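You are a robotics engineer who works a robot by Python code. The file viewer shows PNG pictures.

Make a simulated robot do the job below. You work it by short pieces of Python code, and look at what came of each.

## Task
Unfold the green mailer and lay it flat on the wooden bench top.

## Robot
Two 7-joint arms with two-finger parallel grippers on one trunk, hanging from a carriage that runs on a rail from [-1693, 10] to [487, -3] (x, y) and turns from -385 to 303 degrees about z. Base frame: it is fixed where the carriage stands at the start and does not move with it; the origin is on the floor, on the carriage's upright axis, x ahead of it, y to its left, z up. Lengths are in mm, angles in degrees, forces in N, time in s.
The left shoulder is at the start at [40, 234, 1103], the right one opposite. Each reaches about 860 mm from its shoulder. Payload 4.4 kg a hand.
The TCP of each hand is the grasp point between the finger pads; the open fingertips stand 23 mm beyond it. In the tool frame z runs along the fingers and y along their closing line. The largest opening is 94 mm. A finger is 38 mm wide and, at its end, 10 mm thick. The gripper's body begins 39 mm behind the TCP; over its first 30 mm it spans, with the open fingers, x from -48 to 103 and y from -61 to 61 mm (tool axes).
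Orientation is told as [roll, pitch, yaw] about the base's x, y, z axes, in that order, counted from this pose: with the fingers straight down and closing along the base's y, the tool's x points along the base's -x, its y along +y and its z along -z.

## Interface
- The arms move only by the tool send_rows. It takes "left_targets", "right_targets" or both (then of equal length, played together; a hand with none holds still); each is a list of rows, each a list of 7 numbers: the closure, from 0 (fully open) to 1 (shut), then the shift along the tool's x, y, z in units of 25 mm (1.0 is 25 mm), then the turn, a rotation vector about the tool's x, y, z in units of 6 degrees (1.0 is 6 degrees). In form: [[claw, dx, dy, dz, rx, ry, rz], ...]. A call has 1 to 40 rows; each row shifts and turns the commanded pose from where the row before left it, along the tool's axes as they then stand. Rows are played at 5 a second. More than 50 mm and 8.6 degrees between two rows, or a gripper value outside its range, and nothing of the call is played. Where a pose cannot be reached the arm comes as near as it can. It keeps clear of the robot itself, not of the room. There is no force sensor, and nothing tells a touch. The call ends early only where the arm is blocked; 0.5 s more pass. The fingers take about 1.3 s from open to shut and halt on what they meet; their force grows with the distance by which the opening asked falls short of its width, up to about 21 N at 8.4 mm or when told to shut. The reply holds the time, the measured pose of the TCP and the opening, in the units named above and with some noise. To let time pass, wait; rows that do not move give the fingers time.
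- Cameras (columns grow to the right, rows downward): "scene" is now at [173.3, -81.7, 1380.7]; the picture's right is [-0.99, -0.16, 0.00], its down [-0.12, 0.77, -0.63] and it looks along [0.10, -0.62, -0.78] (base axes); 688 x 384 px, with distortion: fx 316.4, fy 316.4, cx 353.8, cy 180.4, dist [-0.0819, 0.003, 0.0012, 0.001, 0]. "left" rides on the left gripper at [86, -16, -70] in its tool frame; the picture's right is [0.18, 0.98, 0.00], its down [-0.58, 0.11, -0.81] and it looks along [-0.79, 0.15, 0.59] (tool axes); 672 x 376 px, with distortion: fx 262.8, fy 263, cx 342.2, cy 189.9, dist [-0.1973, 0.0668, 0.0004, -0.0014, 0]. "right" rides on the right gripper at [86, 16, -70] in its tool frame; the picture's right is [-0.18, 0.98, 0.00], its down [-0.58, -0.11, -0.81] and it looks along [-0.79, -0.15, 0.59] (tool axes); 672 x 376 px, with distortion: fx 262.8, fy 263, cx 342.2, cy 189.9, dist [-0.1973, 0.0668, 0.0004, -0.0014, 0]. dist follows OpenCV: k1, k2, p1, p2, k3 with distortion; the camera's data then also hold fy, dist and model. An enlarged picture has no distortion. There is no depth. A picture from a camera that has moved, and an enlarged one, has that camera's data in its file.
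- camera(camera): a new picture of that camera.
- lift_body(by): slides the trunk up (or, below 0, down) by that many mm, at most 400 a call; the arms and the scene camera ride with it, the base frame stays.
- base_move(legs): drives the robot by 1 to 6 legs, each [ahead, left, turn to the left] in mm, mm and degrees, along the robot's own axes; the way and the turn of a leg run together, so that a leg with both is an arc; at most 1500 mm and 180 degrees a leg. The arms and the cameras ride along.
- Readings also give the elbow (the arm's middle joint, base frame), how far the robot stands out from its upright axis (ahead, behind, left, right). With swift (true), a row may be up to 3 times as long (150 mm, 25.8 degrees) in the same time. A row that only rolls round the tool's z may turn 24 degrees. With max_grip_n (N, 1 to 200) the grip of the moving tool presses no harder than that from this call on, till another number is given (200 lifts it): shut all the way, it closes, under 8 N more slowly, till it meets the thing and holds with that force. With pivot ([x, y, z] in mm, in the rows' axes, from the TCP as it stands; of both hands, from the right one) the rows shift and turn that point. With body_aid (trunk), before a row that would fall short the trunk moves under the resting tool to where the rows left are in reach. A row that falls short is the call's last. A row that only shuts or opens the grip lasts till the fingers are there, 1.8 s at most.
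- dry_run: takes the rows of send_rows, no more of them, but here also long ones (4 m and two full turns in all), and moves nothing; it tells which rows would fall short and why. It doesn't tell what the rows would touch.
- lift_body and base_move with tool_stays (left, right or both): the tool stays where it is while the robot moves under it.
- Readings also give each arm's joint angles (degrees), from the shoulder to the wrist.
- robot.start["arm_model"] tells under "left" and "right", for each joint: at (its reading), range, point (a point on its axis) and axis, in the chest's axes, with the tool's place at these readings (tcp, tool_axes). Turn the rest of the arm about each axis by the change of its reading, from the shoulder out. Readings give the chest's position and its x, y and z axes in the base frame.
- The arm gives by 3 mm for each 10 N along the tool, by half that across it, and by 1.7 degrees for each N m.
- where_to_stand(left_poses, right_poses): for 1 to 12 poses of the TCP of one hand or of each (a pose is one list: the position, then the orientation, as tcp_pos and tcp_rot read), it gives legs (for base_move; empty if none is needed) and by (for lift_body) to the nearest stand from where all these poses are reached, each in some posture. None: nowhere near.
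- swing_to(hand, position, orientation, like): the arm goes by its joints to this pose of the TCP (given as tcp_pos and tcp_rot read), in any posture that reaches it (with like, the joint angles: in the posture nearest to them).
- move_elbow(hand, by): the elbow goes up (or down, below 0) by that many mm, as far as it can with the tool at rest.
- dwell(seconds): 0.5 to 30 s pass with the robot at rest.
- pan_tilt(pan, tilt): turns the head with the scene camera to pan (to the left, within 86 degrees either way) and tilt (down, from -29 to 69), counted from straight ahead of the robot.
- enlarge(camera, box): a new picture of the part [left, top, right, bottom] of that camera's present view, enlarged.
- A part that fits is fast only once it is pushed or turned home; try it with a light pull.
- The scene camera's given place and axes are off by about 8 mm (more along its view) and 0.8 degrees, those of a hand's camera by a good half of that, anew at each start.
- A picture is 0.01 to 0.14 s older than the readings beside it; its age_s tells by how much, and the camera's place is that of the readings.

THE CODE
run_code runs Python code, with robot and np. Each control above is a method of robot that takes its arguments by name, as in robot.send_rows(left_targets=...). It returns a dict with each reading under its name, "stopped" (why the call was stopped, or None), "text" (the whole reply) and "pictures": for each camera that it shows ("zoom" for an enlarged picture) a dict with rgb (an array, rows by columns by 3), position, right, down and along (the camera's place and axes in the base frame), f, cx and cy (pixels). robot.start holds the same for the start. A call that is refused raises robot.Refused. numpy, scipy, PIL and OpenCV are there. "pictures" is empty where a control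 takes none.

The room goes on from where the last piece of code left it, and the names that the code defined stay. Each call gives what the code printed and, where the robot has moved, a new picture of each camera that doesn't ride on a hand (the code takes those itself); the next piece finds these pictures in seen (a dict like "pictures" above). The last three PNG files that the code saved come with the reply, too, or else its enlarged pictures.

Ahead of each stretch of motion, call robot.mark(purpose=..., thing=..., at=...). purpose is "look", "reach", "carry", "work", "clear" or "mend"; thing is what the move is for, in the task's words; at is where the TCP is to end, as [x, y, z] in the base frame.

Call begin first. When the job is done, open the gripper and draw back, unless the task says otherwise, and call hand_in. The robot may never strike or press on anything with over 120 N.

Request:
begin()

```text
The code runs in /workdir/runs/start0.
time: 0.0
left_tcp_pos: [449.6, -11.9, 1131.9]
left_tcp_rot: [0.1, 0.0, -0.1]
left_opening: 94.0
left_joint angles: [96.9, 12.1, -67.0, 96.7, 100.3, -113.3, 88.1]
left_elbow: [409.6, 282.3, 1159.3]
right_tcp_pos: [309.6, -324.1, 1030.3]
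right_tcp_rot: [0.0, 0.0, 0.1]
right_opening: 94.0
right_joint angles: [56.1, 70.5, -30.8, 140.6, -75.7, 115.2, -112.4]
right_elbow: [171.5, -585.8, 1045.3]
trunk travel left (down, up): [-400.0, 370.0]
robot x, y, heading: [-0.7, 0.7, -0.0]
stands out: [502.0, 94.0, 354.0, 661.0]
chest position: [0.6, 0.6, 1103.6]
chest axes: [[1.0, 0.0, 0.0], [0.0, 1.0, 0.0], [0.0, 0.0, 1.0]]
head pan, tilt: [-80.8, 51.0]
at 0 s; pictures: scene
```

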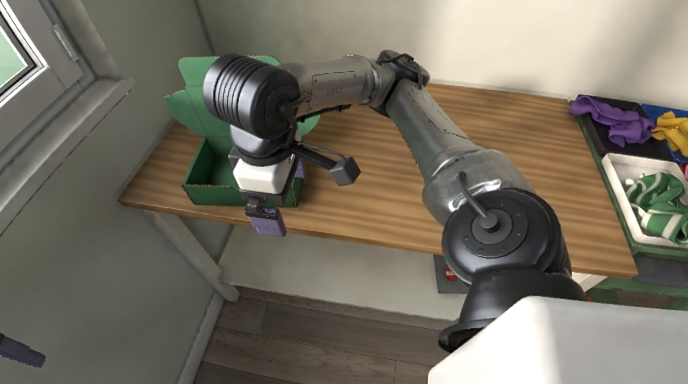

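```python
import json, pprint
from PIL import Image
s=robot.start
for k,v in s.items():
    if k!='pictures': pprint.pprint((k,v),width=200,compact=True)
def save(p,name,scale=1):
    im=Image.fromarray(p['rgb'])
    if scale!=1: im=im.resize((im.width*scale,im.height*scale),Image.LANCZOS)
    im.save(name)
r=robot.camera(camera='right'); pr=r['pictures']['right']; save(pr,'right.png',2)
print({k:v for k,v in pr.items() if k!='rgb'})
r=robot.camera(camera='left'); pl=r['pictures']['left']; save(pl,'left.png',2)
r=robot.enlarge(camera='scene',box=[130,30,370,250]); pz=r['pictures']['zoom']; save(pz,'z.png')
print({k:v for k,v in pz.items() if k!='rgb'},pz['rgb'].shape)
```

```text
('stopped', None)
('text',
 'time: 0.0\n'
 'left_tcp_pos: [449.6, -11.9, 1131.9]\n'
 'left_tcp_rot: [0.1, 0.0, -0.1]\n'
 'left_opening: 94.0\n'
 'left_joint angles: [96.9, 12.1, -67.0, 96.7, 100.3, -113.3, 88.1]\n'
 'left_elbow: [409.6, 282.3, 1159.3]\n'
 'right_tcp_pos: [309.6, -324.1, 1030.3]\n'
 'right_tcp_rot: [0.0, 0.0, 0.1]\n'
 'right_opening: 94.0\n'
 'right_joint angles: [56.1, 70.5, -30.8, 140.6, -75.7, 115.2, -112.4]\n'
 'right_elbow: [171.5, -585.8, 1045.3]\n'
 'trunk travel left (down, up): [-400.0, 370.0]\n'
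 'robot x, y, heading: [-0.7, 0.7, -0.0]\n'
 'stands out: [502.0, 94.0, 354.0, 661.0]\n'
 'chest position: [0.6, 0.6, 1103.6]\n'
 'chest axes: [[1.0, 0.0, 0.0], [0.0, 1.0, 0.0], [0.0, 0.0, 1.0]]\n'
 'head pan, tilt: [-80.8, 51.0]')
('time', 0.0)
('left_tcp_pos', [449.6, -11.9, 1131.9])
('left_tcp_rot', [0.1, 0.0, -0.1])
('left_opening', 94.0)
('left_joint angles', [96.9, 12.1, -67.0, 96.7, 100.3, -113.3, 88.1])
('left_elbow', [409.6, 282.3, 1159.3])
('right_tcp_pos', [309.6, -324.1, 1030.3])
('right_tcp_rot', [0.0, 0.0, 0.1])
('right_opening', 94.0)
('right_joint angles', [56.1, 70.5, -30.8, 140.6, -75.7, 115.2, -112.4])
('right_elbow', [171.5, -585.8, 1045.3])
('trunk travel left (down, up)', [-400.0, 370.0])
('robot x, y, heading', [-0.7, 0.7, -0.0])
('stands out', [502.0, 94.0, 354.0, 661.0])
('chest position', [0.6, 0.6, 1103.6])
('chest axes', [[1.0, 0.0, 0.0], [0.0, 1.0, 0.0], [0.0, 0.0, 1.0]])
('head pan, tilt', [-80.8, 51.0])
('arm_model',
 {'left': {'at': [96.86, 12.12, -66.97, 96.71, 100.29, -113.28, 88.12],
           'axis': [[0.0, -1.0, 0.0], [-0.1194, 0.0, 0.9928], [-0.9707, -0.2099, -0.1167], [0.1914, -0.3825, -0.9039], [-0.0306, 0.9181, -0.3951], [-0.9994, -0.0333, 0.0], [0.0, -0.0001, 1.0]],
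           'point': [[40.0, 161.4, 0.0], [40.0, 234.4, 0.0], [149.1, 257.9, 13.1], [408.1, 284.8, 56.6], [441.9, 192.4, 102.9], [448.7, -10.8, 190.3], [448.7, -10.8, 135.3]],
           'range': [[-66.0, 170.0], [-23.0, 147.0], [-147.0, 147.0], [2.0, 144.0], [-164.0, 164.0], [-115.0, 115.0], [-172.0, 172.0]],
           'slides': [False, False, False, False, False, False, False],
           'tcp': [448.7, -10.8, 28.3],
           'tool_axes': [[-1.0, -0.0006, 0.0], [-0.0006, 1.0, 0.0001], [0.0, 0.0001, -1.0]]},
  'right': {'at': [56.1, 70.52, -30.83, 140.6, -75.65, 115.16, -112.38],
            'axis': [[0.0, -1.0, 0.0], [-0.5578, 0.0, -0.83], [0.2768, -0.9427, -0.186], [-0.386, -0.2864, 0.8769], [0.3447, 0.837, 0.4251], [-0.9247, 0.3808, 0.0], [0.0, -0.0001, -1.0]],
            'point': [[40.0, -161.4, 0.0], [40.0, -234.3, 0.0], [71.1, -340.3, -20.9], [171.2, -582.1, -55.8], [233.9, -509.5, -4.5], [310.1, -324.2, 89.6], [310.1, -324.2, 34.6]],
            'range': [[-66.0, 170.0], [-23.0, 147.0], [-147.0, 147.0], [2.0, 144.0], [-164.0, 164.0], [-115.0, 115.0], [-172.0, 172.0]],
            'slides': [False, False, False, False, False, False, False],
            'tcp': [310.1, -324.2, -72.4],
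            'tool_axes': [[-1.0, 0.0001, 0.0], [0.0001, 1.0, -0.0001], [0.0, -0.0001, -1.0]]}})
{'position': array([ 224. , -308.3, 1100.3]), 'right': array([ 1.848e-01,  9.828e-01, -1.000e-04]), 'down': array([ 0.5822, -0.1094,  0.8057]), 'along': array([ 0.7918, -0.1489, -0.5924]), 'f': 262.8, 'cx': 342.2, 'cy': 189.9, 'fy': 263.0, 'dist': array([-0.1973,  0.0668,  0.0004, -0.0014,  0.    ]), 'model': 'radial', 'age_s': 0.044}
{'position': array([ 173.3,  -81.7, 1380.7]), 'right': array([-0.987 , -0.1606,  0.    ]), 'down': array([-0.1247,  0.7667, -0.6298]), 'along': array([ 0.1011, -0.6216, -0.7768]), 'f': 514.6, 'cx': 526.4, 'cy': 263.3, 'age_s': 0.022} (382, 688, 3)
at 0 s; pictures: right.png, left.png, z.png
```

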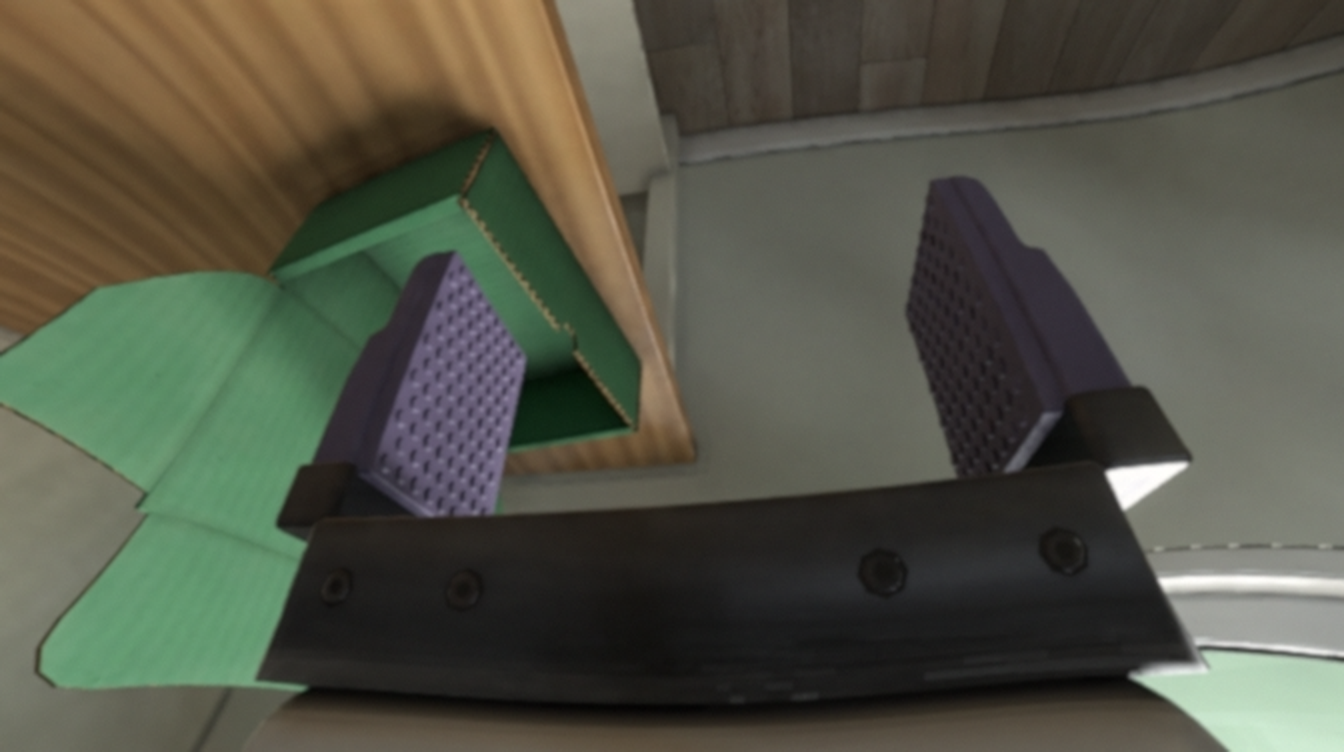

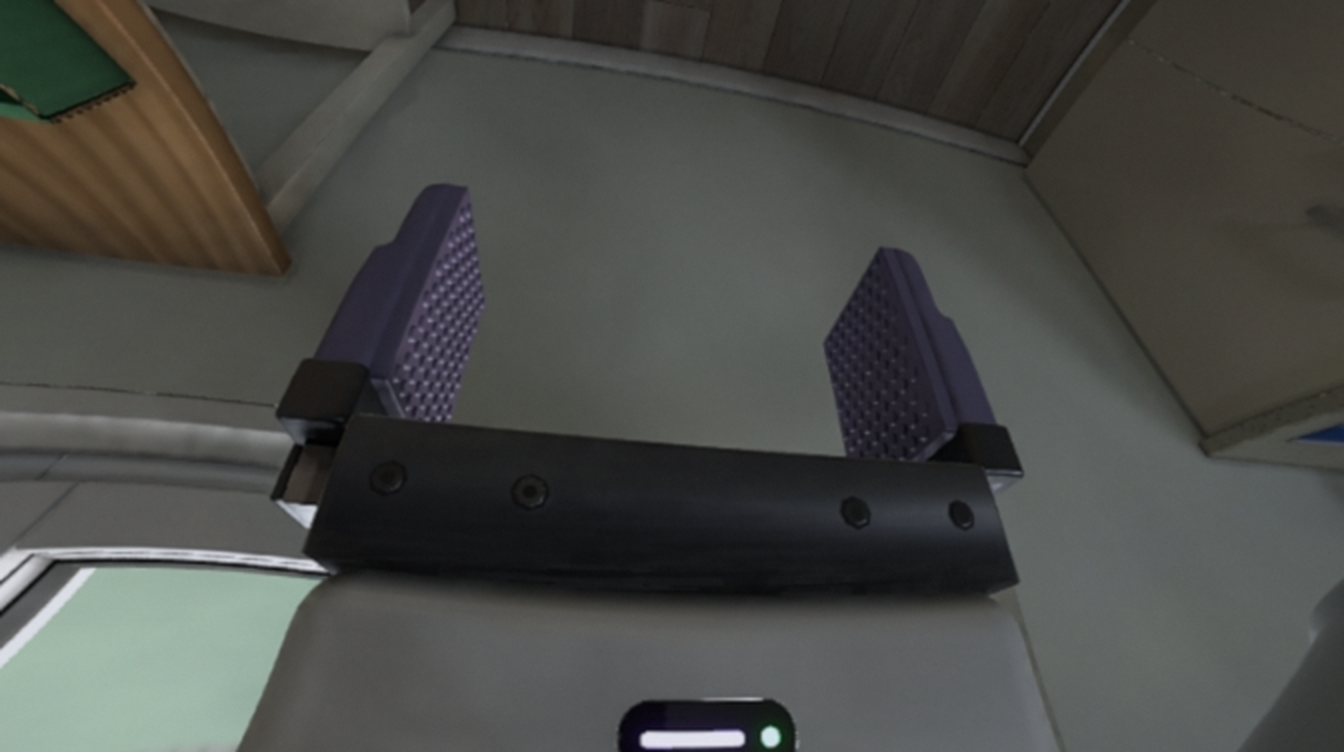

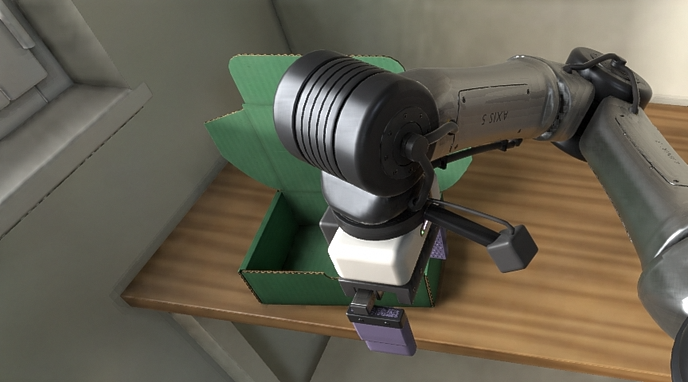

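```python
import cv2
from scipy.spatial.transform import Rotation as Rot
np.set_printoptions(precision=1,suppress=True,linewidth=200)
def K_of(p): return np.array([[p['f'],0,p['cx']],[0,p.get('fy',p['f']),p['cy']],[0,0,1.]])
def D_of(p): return np.array(p['dist'],float) if p.get('dist') is not None else np.zeros(5)
def Rc(p): 
    M=np.array([p['right'],p['down'],p['along']],float).T
    u,_,vt=np.linalg.svd(M); return u@vt
def ray(p,uv):
    n=cv2.undistortPointsIter(np.array([[uv]],float),K_of(p),D_of(p),None,None,(cv2.TERM_CRITERIA_COUNT|cv2.TERM_CRITERIA_EPS,100,1e-9))[0,0]
    d=Rc(p)@np.array([n[0],n[1],1.]); return np.array(p['position'],float),d/np.linalg.norm(d)
def onplane(p,uv,z=None,n=None,pt=None):
    o,d=ray(p,uv)
    if z is not None: n=np.array([0,0,1.]);pt=np.array([0,0,z])
    n=np.array(n,float);pt=np.array(pt,float)
    return o+d*((pt-o)@n)/(d@n)
def proj(p,X):
    X=np.atleast_2d(np.array(X,float)); Xc=(X-np.array(p['position']))@Rc(p)
    uv,_=cv2.projectPoints(Xc,np.zeros(3),np.zeros(3),K_of(p),D_of(p)); return uv[:,0]
def tri(*obs):
    A=np.zeros((3,3));b=np.zeros(3);rs=[]
    for p,uv in obs:
        o,d=ray(p,uv);M=np.eye(3)-np.outer(d,d);A+=M;b+=M@o;rs.append((o,M))
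    X=np.linalg.solve(A,b); return X,[round(float(np.linalg.norm(M@(X-o))),1) for o,M in rs]
def zoom(cam,box,name=None,scale=2):
    p=robot.enlarge(camera=cam,box=box)['pictures']['zoom']
    if name: save(p,name,scale)
    return p
ps0=robot.camera(camera='scene')['pictures']['scene']; save(ps0,'s.png',2)
z1=zoom('scene',[150,130,330,230],'z1.png')
z2=zoom('right',[100,40,380,260],'z2.png')
```

```text
at 0 s; pictures: s.png, z1.png, z2.png
```

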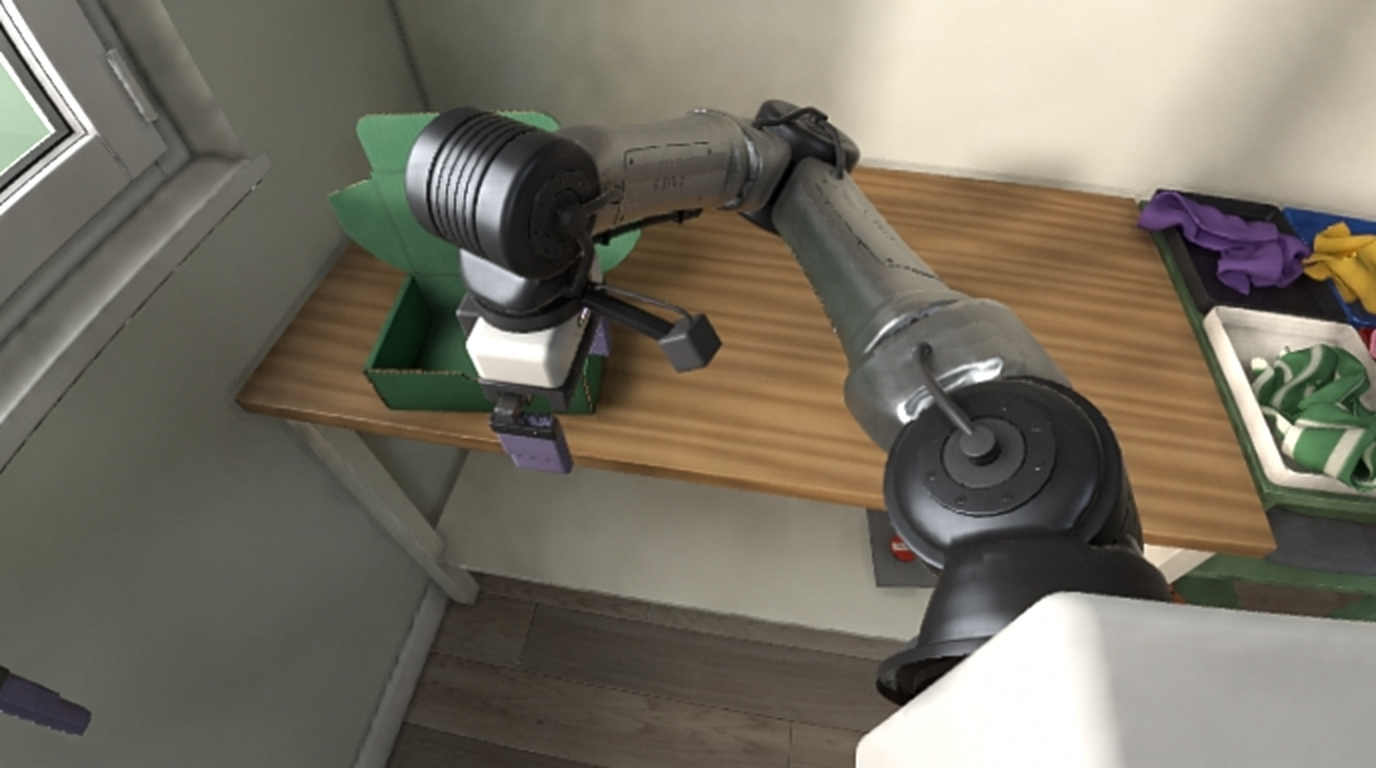

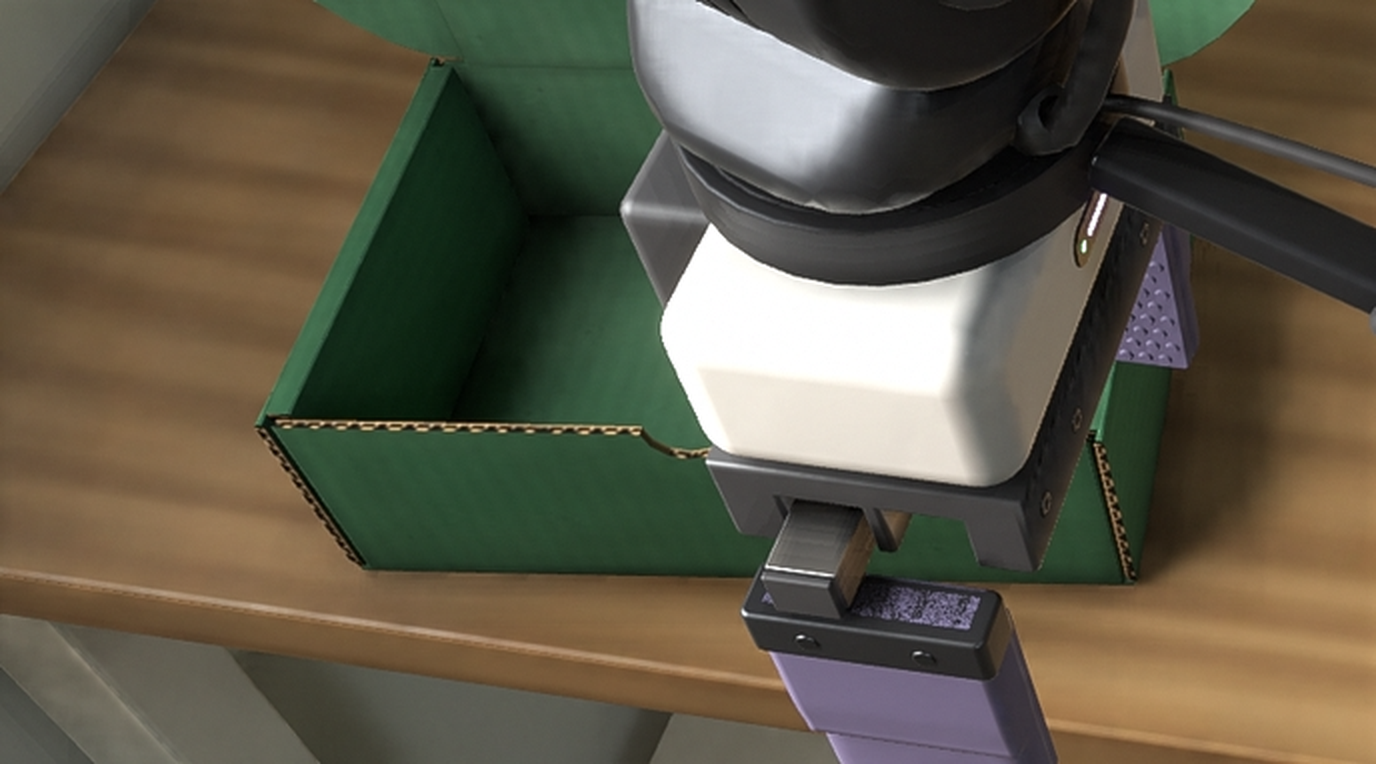

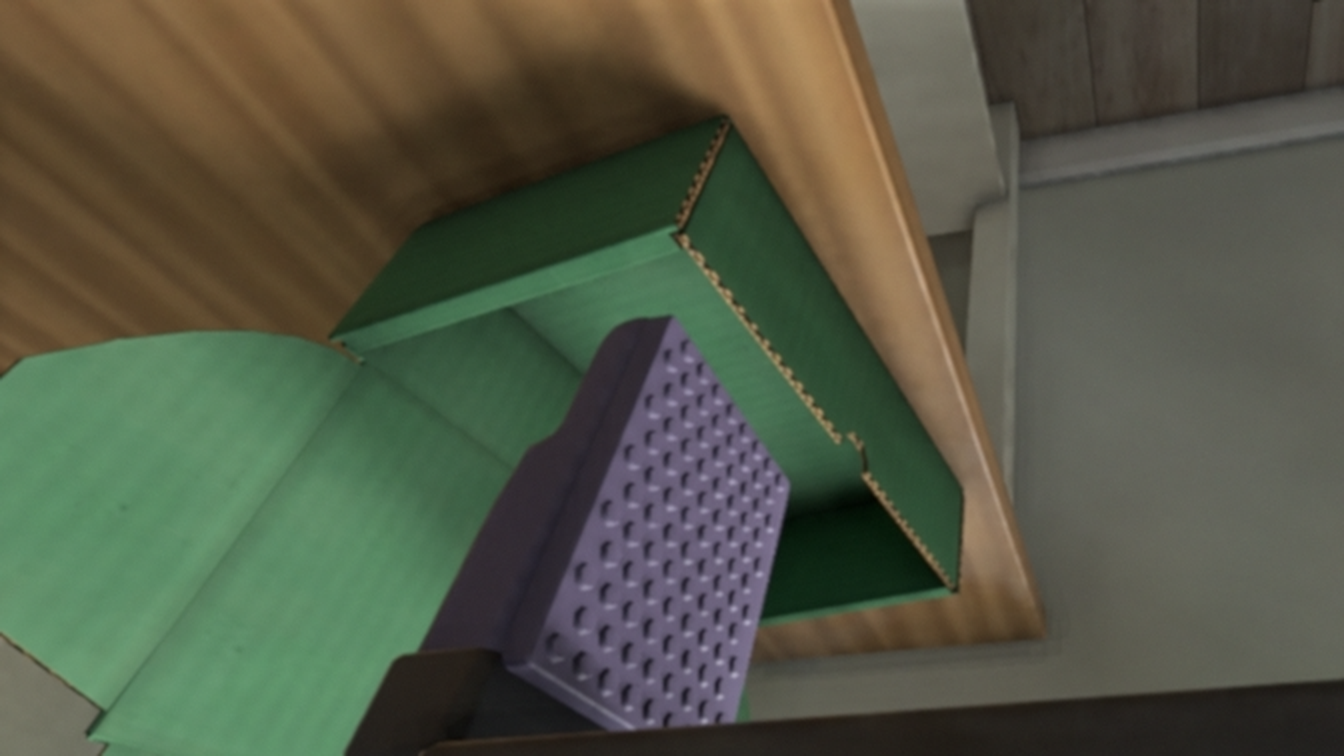

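```python
h=lambda u,v:((u-0.5)/2,(v-0.5)/2)
pts={'FRb':((z1,h(1136,583)),(z2,h(727,116))),
'FRt':((z1,h(1096,436)),(z2,h(678,230))),
'FLb':((z1,h(362,568)),(z2,h(963,490)),(pl,h(133,84))),
'FLt':((z1,h(259,428)),(z2,h(957,592)),(pl,h(52,122))),
'BRt':((z1,h(1170,70)),(z2,h(330,337))),
'bench':((ps0,h(236,400)),(z2,h(1045,637)),(pl,h(286,274)))}
for k,v in pts.items(): print(k,*tri(*v))
```

```text
FRb [ 366.1 -466.7  769.5] [4.6, 4.6]
FRt [ 375.4 -478.1  830.9] [2.5, 2.5]
FLb [ 588.1 -416.8  804.8] [3.3, 2.0, 2.0]
FLt [ 589.4 -416.2  874.4] [2.7, 1.6, 2.0]
BRt [ 385.1 -625.6  850.4] [6.3, 6.3]
bench [ 788.4 -398.5  800.5] [2.0, 2.9, 4.4]
at 0 s; pictures: none, as the robot has not moved
```

```python
for zb in (795,802):
  print('zb',zb)
  for k in('FRb','FLb','bench'):
    print(k,[onplane(p,uv,zb) for p,uv in pts[k]])
  for k in('FRt','FLt','BRt'):
    print(k,[onplane(p,uv,zb+72) for p,uv in pts[k]])
  print('BLt',onplane(z1,h(433,62),zb+72))
  print('BRb',onplane(z2,h(416,228),zb))
  for n,uv in dict(fr=(1276,548),br=(1140,200),back=(860,167),left=(350,242),front=(880,500)).items(): print(n,onplane(ps0,h(*uv),zb))
print('lid', tri((z2,h(88,738)),(ps0,h(600,180))))
z3=zoom('scene',[150,40,340,150],'z3.png')
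```

```text
zb 795
FRb [array([ 362.1, -454. ,  795. ]), array([ 351.2, -451.7,  795. ])]
FLb [array([ 598.4, -421.1,  795. ]), array([ 597. , -420.3,  795. ]), array([ 592.8, -428.5,  795. ])]
bench [array([ 797.1, -401.8,  795. ]), array([ 803.9, -402.5,  795. ]), array([ 788. , -399.2,  795. ])]
FRt [array([ 363.6, -454.7,  867. ]), array([ 353.5, -453. ,  867. ])]
FLt [array([ 597.9, -419.5,  867. ]), array([ 601.9, -421.5,  867. ]), array([ 592.2, -424.4,  867. ])]
BRt [array([ 382.3, -603.1,  867. ]), array([ 371.2, -610.4,  867. ])]
BLt [ 618.7 -568.4  867. ]
BRb [ 371.2 -610.8  795. ]
fr [-366.  -401.1  795. ]
br [-376.6 -988.8  795. ]
back [  72.5 -988.6  795. ]
left [ 803.2 -688.5  795. ]
front [  47.4 -398.9  795. ]
zb 802
FRb [array([ 359.8, -449.5,  802. ]), array([ 348.2, -448.4,  802. ])]
FLb [array([ 593.3, -417.1,  802. ]), array([ 588.4, -417.7,  802. ]), array([ 588.8, -421.6,  802. ])]
bench [array([ 789.7, -397.9,  802. ]), array([ 790.6, -400.4,  802. ]), array([ 780.7, -392.8,  802. ])]
FRt [array([ 361. , -449.6,  874. ]), array([ 349.6, -448.6,  874. ])]
FLt [array([ 592.1, -414.9,  874. ]), array([ 590.6, -418.1,  874. ]), array([ 587.4, -416.1,  874. ])]
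BRt [array([ 379.5, -596. ,  874. ]), array([ 366.8, -601.3,  874. ])]
BLt [ 612.7 -561.8  874. ]
BRb [ 367.8 -603.9  802. ]
fr [-359.6 -397.2  802. ]
br [-370.1 -978.   802. ]
back [  73.7 -977.8  802. ]
left [ 795.7 -681.3  802. ]
front [  48.9 -395.2  802. ]
lid (array([ 352.7, -552.3, 1036.7]), [1.9, 1.9])
at 0 s; pictures: z3.png
```

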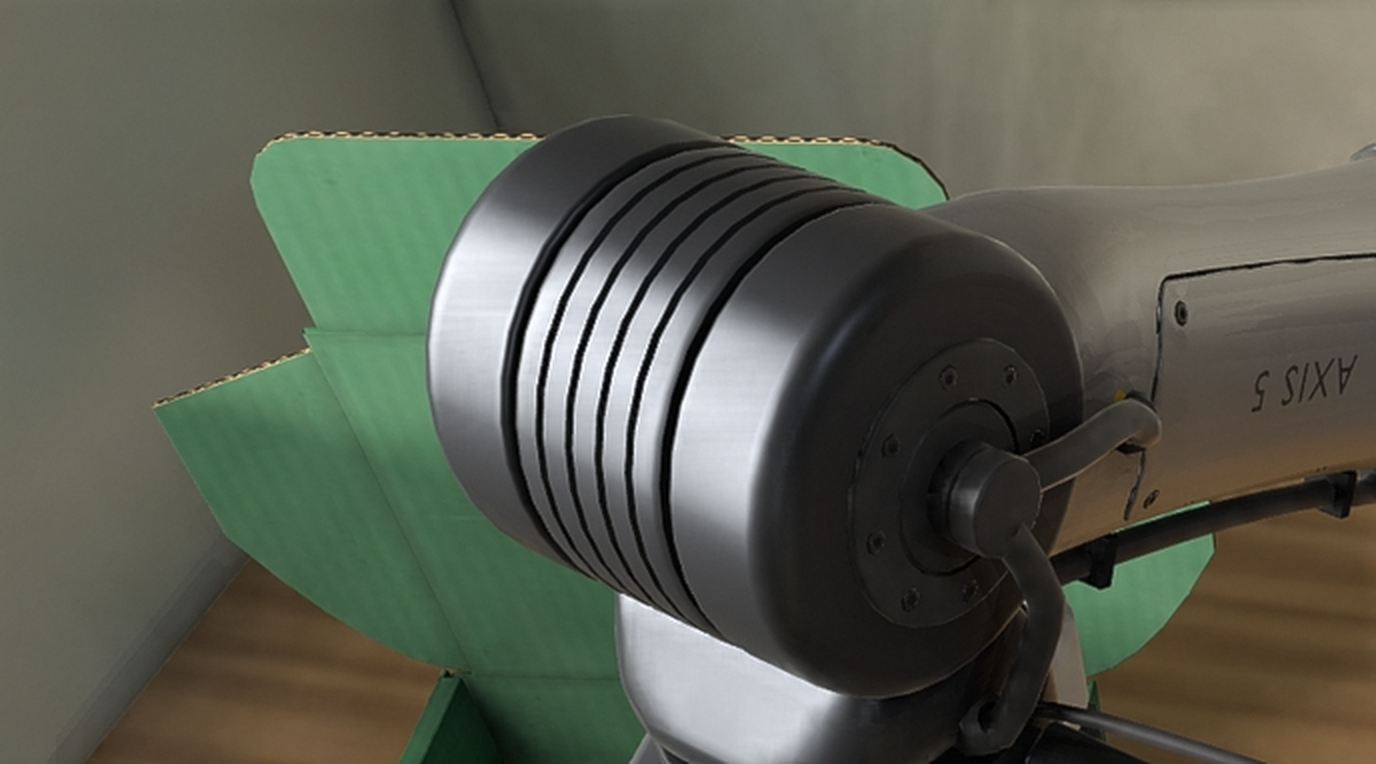

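```python
def boost(p,name,g=0.6,scale=2):
    a=(p['rgb']/255.)**g
    im=Image.fromarray((a*255).astype('uint8')); im=im.resize((im.width*scale,im.height*scale),Image.LANCZOS); im.save(name)
z4=zoom('scene',[165,132,275,194]); boost(z4,'z4.png',0.5)
z5=zoom('right',[230,160,350,235]); boost(z5,'z5.png',0.5)
z6=zoom('left',[0,0,130,75]); boost(z6,'z6.png',0.5)
```

```text
at 0 s; pictures: z4.png, z5.png, z6.png
```

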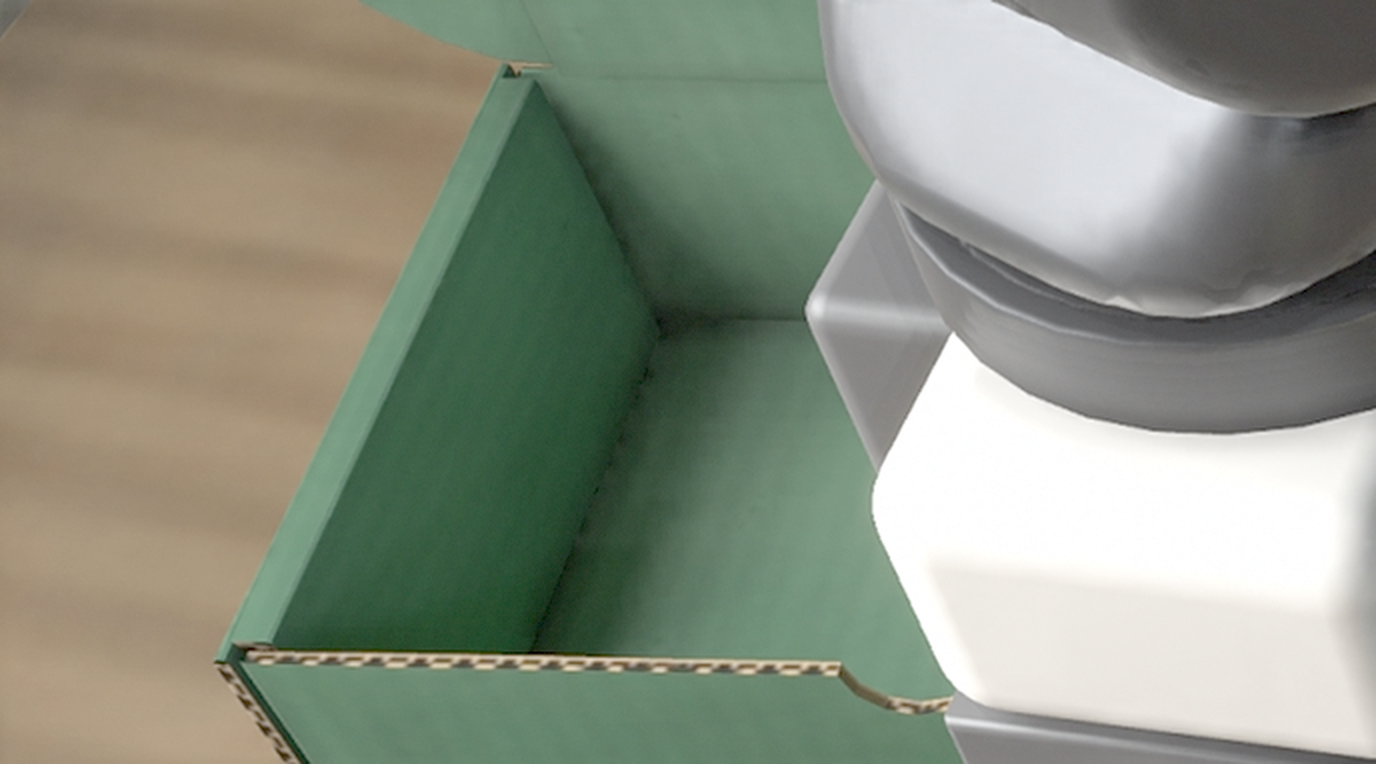

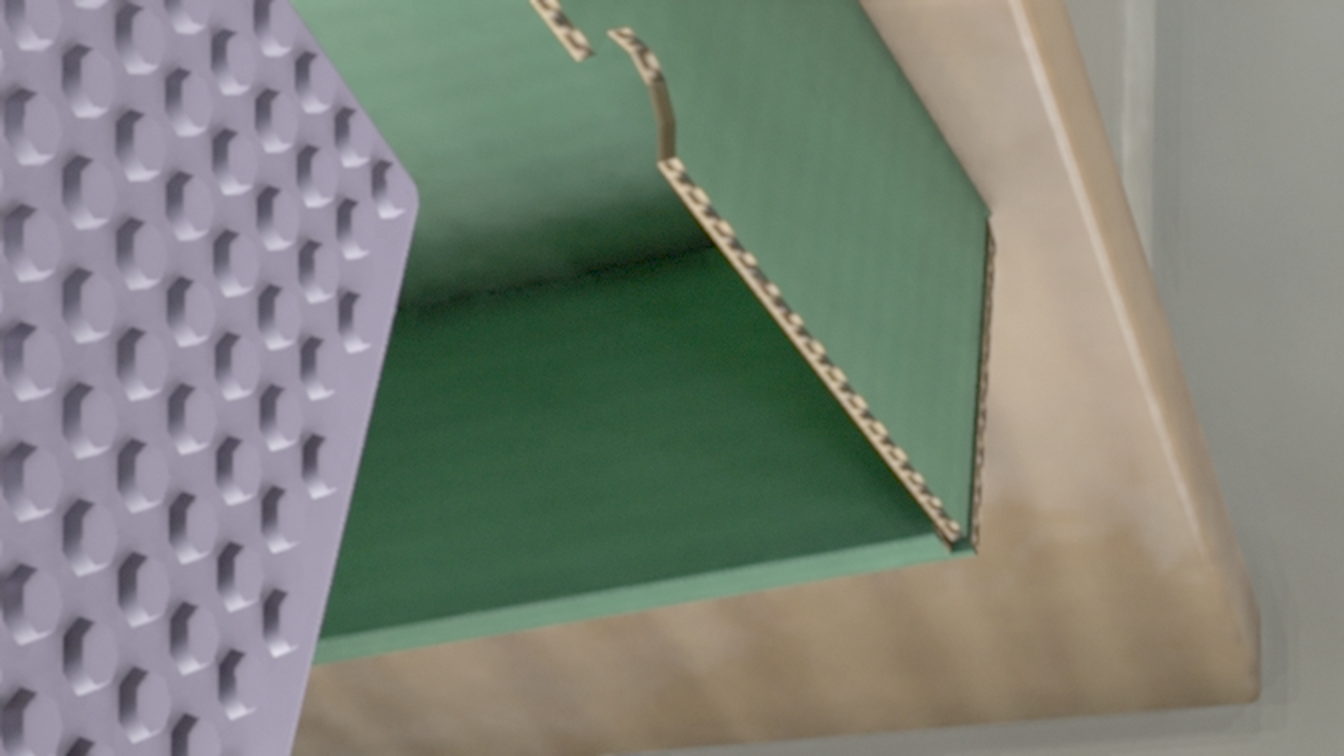

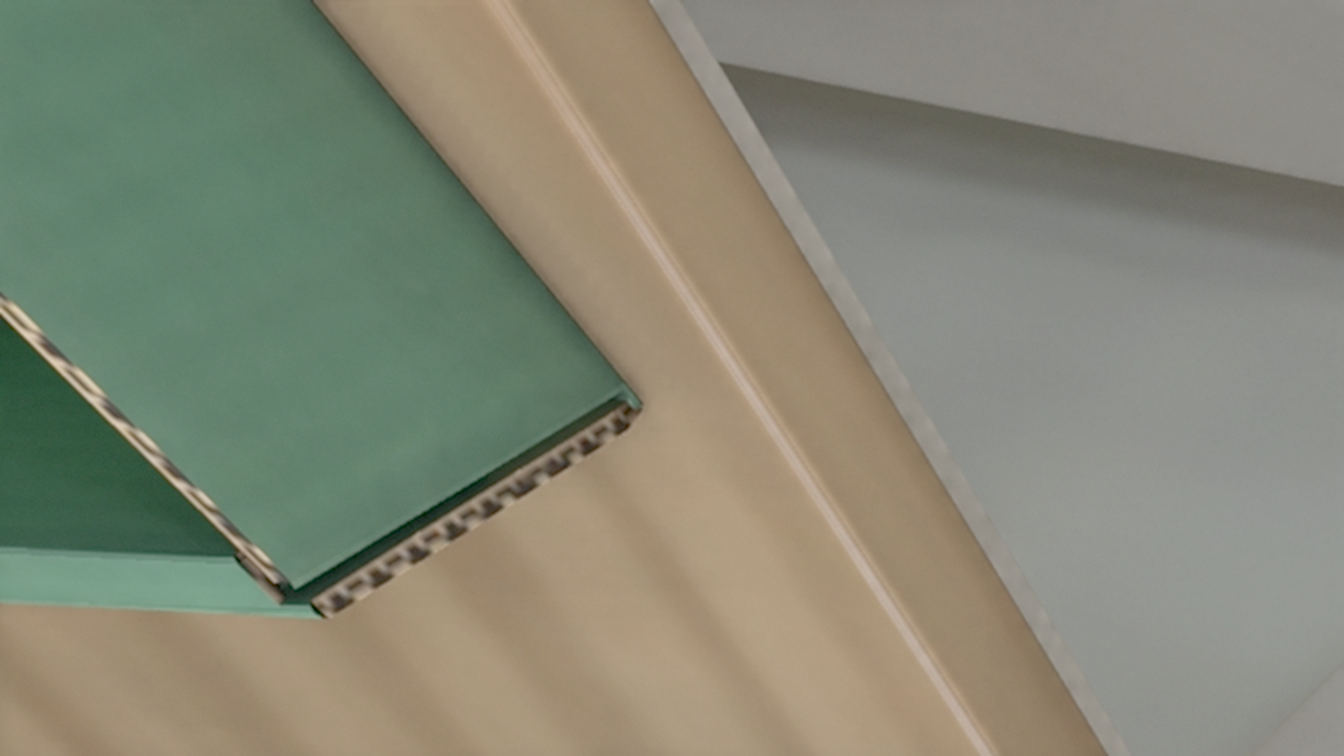

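```python
def line_xz(obs):
    A=[];b=[]
    for p,uv in obs:
        o,d=ray(p,uv); n=np.array([-d[2],d[0]]);n/=np.linalg.norm(n);A.append(n);b.append(n@o[[0,2]])
    x=np.linalg.lstsq(np.array(A),np.array(b),rcond=None)[0]; return x,np.array(A)@x-np.array(b)
print('sill lower edge',line_xz([(ps0,h(150,300)),(ps0,h(50,420)),(pl,h(100,390)),(pl,h(250,402)),(pr,h(1250,546))]))
print('sill corner',onplane(ps0,h(268,160),n=[1,0,0],pt=[760,0,0]),onplane(ps0,h(268,160),n=[1,0,0],pt=[790,0,0]))
print('lid L crease',tri((z3,h(305,330)),(pr,h(300,545))))
# lid corners assuming they lie in the side-wall planes
ex=np.array([np.cos(np.radians(7.8)),np.sin(np.radians(7.8)),0])
print(onplane(z3,h(305,330),n=ex,pt=[590,-417,0]),onplane(z3,h(255,150),n=ex,pt=[585,-417,0]),onplane(z2,h(88,738),n=ex,pt=[357,-449,0]),onplane(pr,h(40,660),n=ex,pt=[360,-449,0]))
```

```text
sill lower edge (array([787.8, 964.7]), array([-2.5,  0.1,  0.3,  2.8, -0.7]))
sill corner [ 760.  -595.5 1000.2] [ 790.  -621.8  980.7]
lid L crease (array([ 575.2, -627. ,  994.2]), [62.2, 62.2])
[ 611.6 -574.7 1008.6] [ 608.1 -585.3 1063.3] [ 376.8 -593.5 1025. ] [ 377.8 -579.1 1080.4]
at 0 s; pictures: none, as the robot has not moved
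```

```python
robot.mark(purpose='reach',thing='green mailer',at=[108,-450,1132])
r=robot.base_move(legs=[[120,0,-90]])
print(r['text'])
r=robot.pan_tilt(pan=12,tilt=56)
print(r['text'])
```

```text
time: 4.1
left_tcp_pos: [58.3, -448.1, 1130.5]
left_tcp_rot: [0.0, 0.0, -90.6]
left_opening: 94.0
left_joint angles: [96.9, 12.1, -67.0, 96.7, 100.3, -113.3, 88.1]
left_elbow: [354.1, -410.8, 1157.0]
right_tcp_pos: [-253.7, -306.0, 1030.3]
right_tcp_rot: [-0.1, 0.0, -90.8]
right_opening: 94.0
right_joint angles: [56.1, 70.5, -30.8, 140.6, -75.7, 115.1, -112.4]
right_elbow: [-510.2, -164.0, 1046.2]
trunk travel left (down, up): [-400.0, 370.0]
robot x, y, heading: [75.3, -0.2, -90.8]
stands out: [502.0, 94.0, 354.0, 661.0]
chest position: [74.0, -1.4, 1103.1]
chest axes: [[-0.0122, -0.9999, -0.0001], [0.9999, -0.0122, -0.0003], [0.0003, -0.0001, 1.0]]
head pan, tilt: [-80.8, 51.0]
cut short: leg 1
time: 6.2
left_tcp_pos: [58.3, -450.1, 1130.9]
left_tcp_rot: [0.0, 0.0, -90.7]
left_opening: 94.0
left_joint angles: [96.9, 12.1, -67.0, 96.7, 100.3, -113.3, 88.1]
left_elbow: [354.1, -410.8, 1157.0]
right_tcp_pos: [-252.6, -307.3, 1030.3]
right_tcp_rot: [0.0, 0.1, -90.6]
right_opening: 94.0
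right_joint angles: [56.1, 70.5, -30.8, 140.6, -75.7, 115.2, -112.4]
right_elbow: [-508.2, -166.8, 1046.0]
trunk travel left (down, up): [-400.0, 370.0]
robot x, y, heading: [75.3, -0.1, -90.7]
stands out: [502.0, 94.0, 354.0, 661.0]
chest position: [74.3, -1.4, 1103.1]
chest axes: [[-0.0112, -0.9999, 0.0], [0.9999, -0.0112, 0.0], [0.0, 0.0, 1.0]]
head pan, tilt: [11.9, 55.9]
at 6 s; pictures: scene
```

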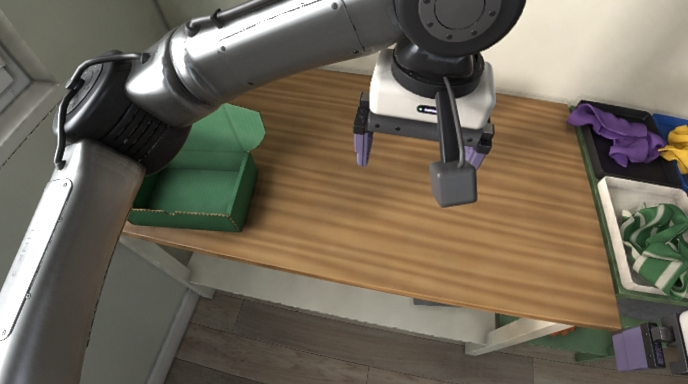

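```python
ps1=seen['scene']
print({k:v for k,v in ps1.items() if k!='rgb'})
y1=zoom('scene',[115,140,285,240],'y1.png')
y2=zoom('scene',[130,90,290,180],'y2.png')
pl1=robot.camera(camera='left')['pictures']['left']; save(pl1,'left.png',2)
```

```text
{'position': array([  88.3, -236. , 1373.8]), 'right': array([-1. , -0.2,  0. ]), 'down': array([-0.2,  0.8, -0.6]), 'along': array([ 0.1, -0.5, -0.8]), 'f': 316.4, 'cx': 353.8, 'cy': 180.4, 'fy': 316.4, 'dist': array([-0.1,  0. ,  0. ,  0. ,  0. ]), 'model': 'radial', 'age_s': 0.028}
at 6 s; pictures: y1.png, y2.png, left.png
```

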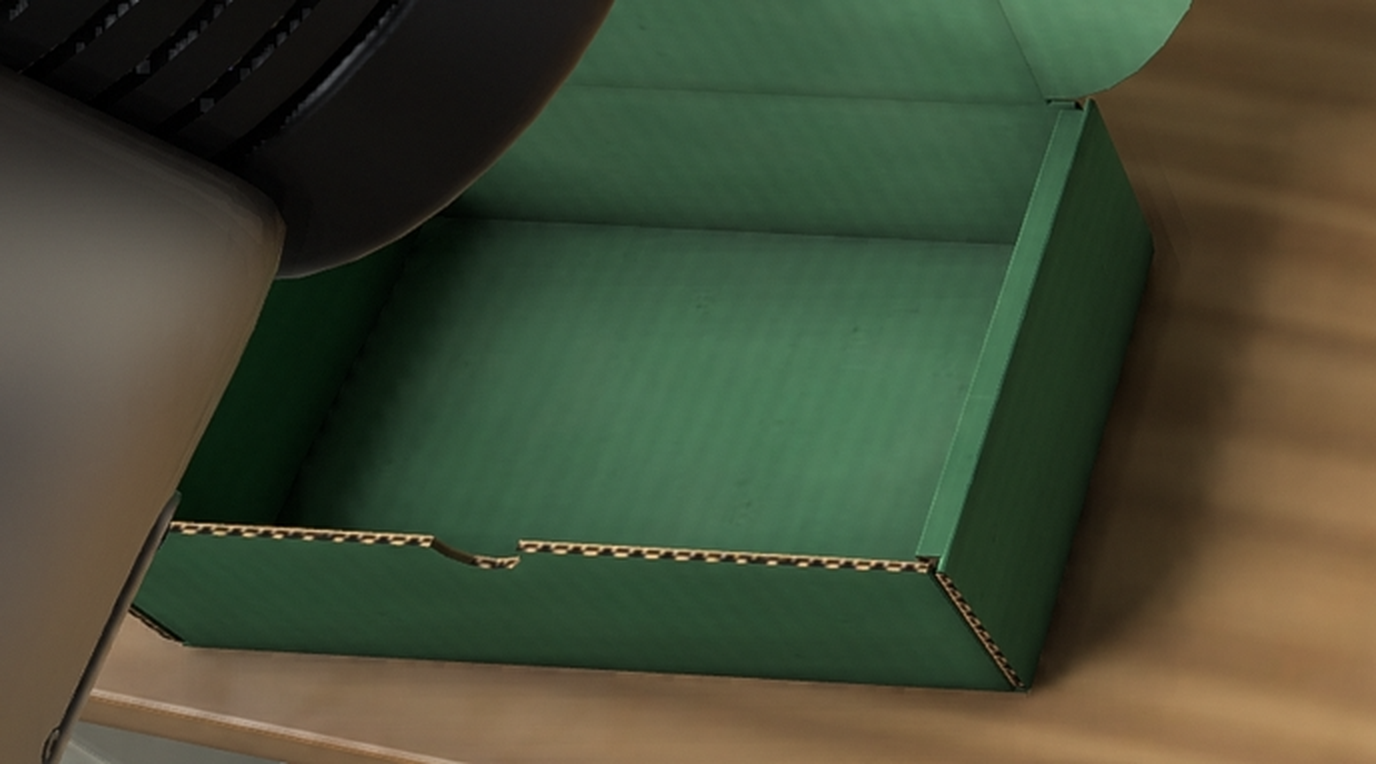

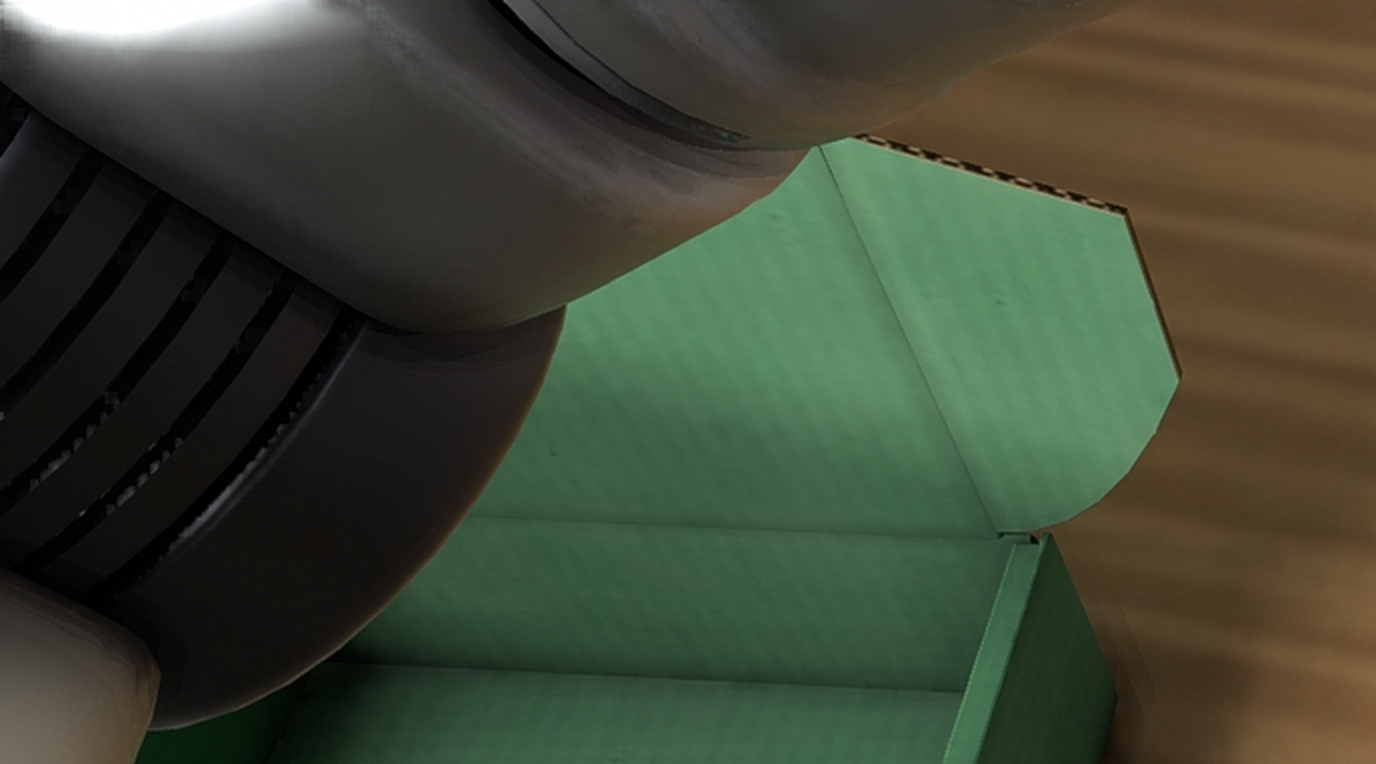

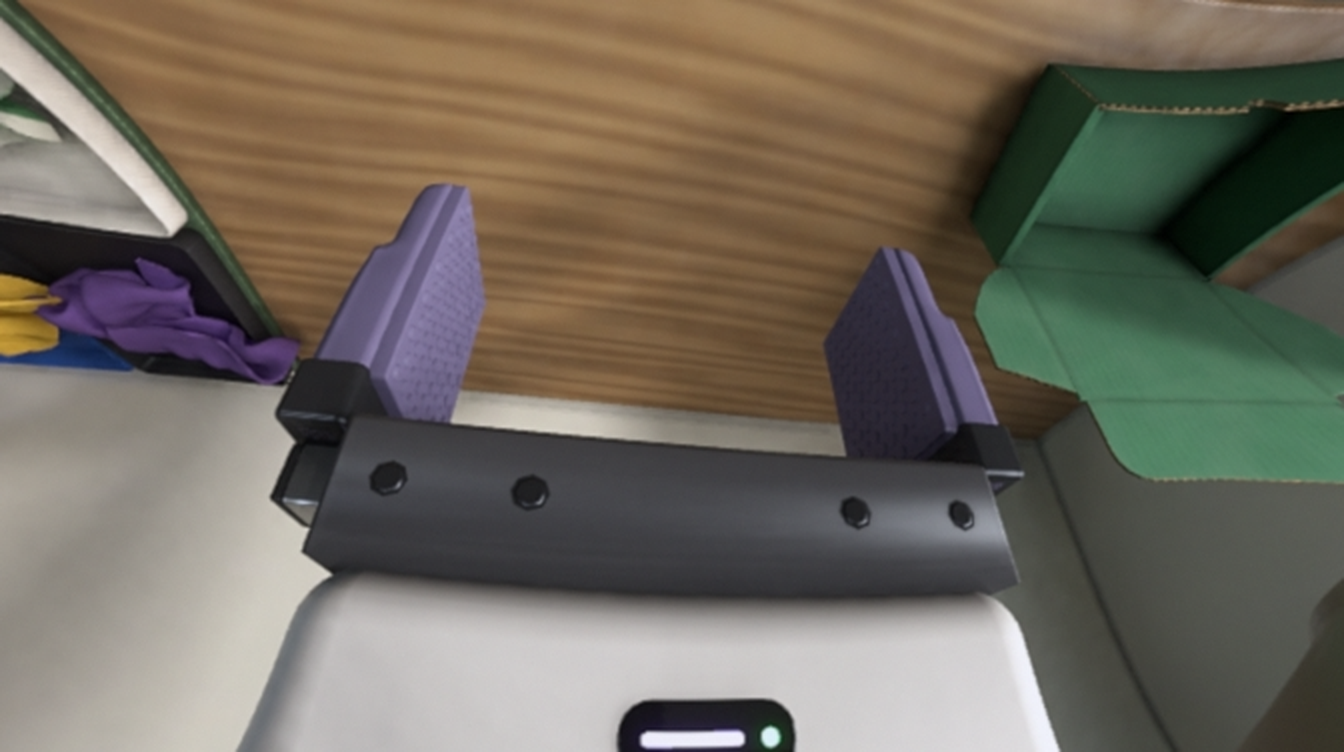

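```python
from scipy.optimize import least_squares
y3=zoom('left',[470,10,672,160],'y3.png')
CAL={'scene':np.zeros(6),'left':np.zeros(6),'right':np.zeros(6)}
def corr(p,c):
    if isinstance(c,str): c=CAL[c]
    R=Rc(p); q=dict(p); q['position']=np.array(p['position'])+R@c[:3]
    R2=R@Rot.from_rotvec(np.radians(c[3:])).as_matrix()
    q['right'],q['down'],q['along']=R2.T; return q
def Rz(a): return Rot.from_euler('z',a,degrees=True).as_matrix()
OBS=[('scene',z1,'FRb',h(1136,583)),('scene',z1,'FRt',h(1104,437)),('scene',z1,'FLb',h(360,568)),('scene',z1,'FLt',h(256,428)),('scene',z1,'BRt',h(1171,70)),('scene',z1,'BLt',h(431,60)),
('right',z2,'FRb',h(724,116)),('right',z2,'FRt',h(674,227)),('right',z2,'FLb',h(964,492)),('right',z2,'FLt',h(958,593)),('right',z2,'BRt',h(328,336)),('right',z2,'BRb',h(416,228)),
('left',z6,'FLb',h(641,408)),('left',z6,'FLt',h(328,617)),
('scene',y1,'FRb',h(1029,692)),('scene',y1,'FRt',h(946,572)),('scene',y1,'BRt',h(1094,99)),('scene',y1,'BRb',h(1154,250)),('scene',y1,'FLb',h(182,645)),
('left',pl1,'FRb',h(1048,64)),('left',pl1,'FRt',h(1095,104)),('left',pl1,'BRb',h(973,216)),('left',pl1,'BRt',h(997,263)),
('scene',ps0,'b1',h(236,400)),('right',z2,'b1',h(1045,637)),('left',pl,'b1',h(286,274)),('scene',ps0,'b2',h(1276,548)),('scene',ps1,'b2',(621,328))]
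def boxpt(x,n):
    cx,cy,yaw,zb,L,W,H=x[:7]
    if n=='b1': return np.array([x[7],x[8],zb])
    if n=='b2': return np.array([x[9],x[10],zb])
    return np.array([cx,cy,zb])+Rz(yaw)@np.array([L/2*(1 if n[1]=='L' else -1),W/2*(1 if n[0]=='F' else -1),H*(n[2]=='t')])
def res(x):
    c={'scene':x[11:17],'left':x[17:23],'right':x[23:29]};o=[]
    for cam,p,n,uv in OBS:
        e=(proj(corr(p,c[cam]),boxpt(x,n))[0]-uv)/p['f']*300/(0.5 if n[0]!='b' else 1.2); o+=list(e)
    o+=list(c['scene']/[4,4,7,.5,.5,.5])+list(c['left']/[2.5,2.5,4,.3,.3,.3])+list(c['right']/[2.5,2.5,4,.3,.3,.3])
    return np.array(o)
x0=np.r_[482,-508,7.8,802,238,152,72,790,-398,-360,-397,np.zeros(18)]
S=least_squares(res,x0,loss='soft_l1'); x=S.x
print(x[:11]); 
sd=np.sqrt(np.diag(np.linalg.inv(S.jac.T@S.jac))); print(sd[:11])
np.set_printoptions(precision=2)
print(x[11:].reshape(3,6)); print(S.fun[:-18].reshape(-1,2).T)
CAL={'scene':x[11:17],'left':x[17:23],'right':x[23:29]}; BOX0=x[:7].copy()
np.set_printoptions(precision=1)
```

```text
[ 481.8 -509.     7.6  800.9  237.6  149.6   69.6  785.2 -399.6 -367.8 -394.1]
[3.3 3.2 0.3 4.1 1.3 1.  0.7 5.1 4.5 5.7 4.4]
[[ 2.49  0.22 -1.5  -0.1   0.28  0.3 ]
 [ 0.32  2.58 -5.51 -0.54  0.15  0.65]
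 [-5.15 -2.69 14.72 -0.06  0.32 -0.1 ]]
[[ 0.52 -0.12 -0.2   0.99 -0.19  0.55 -0.01 -0.53 -0.47 -0.44  0.23  0.9   0.74 -0.34  0.2  -0.02 -0.4   0.1  -1.16  0.45  0.43 -3.5  -0.14 -0.21  0.64 -1.84  0.18 -0.16]
 [-0.39  1.12 -0.15 -0.34  0.31  0.   -0.24 -0.67  0.63 -0.4   2.9  -0.42  1.72 -1.13 -0.29  0.05  0.66 -1.39  0.11 -0.99  0.41 -0.17  0.78  0.45  0.31  0.08 -0.41  0.29]]
at 6 s; pictures: y3.png
```

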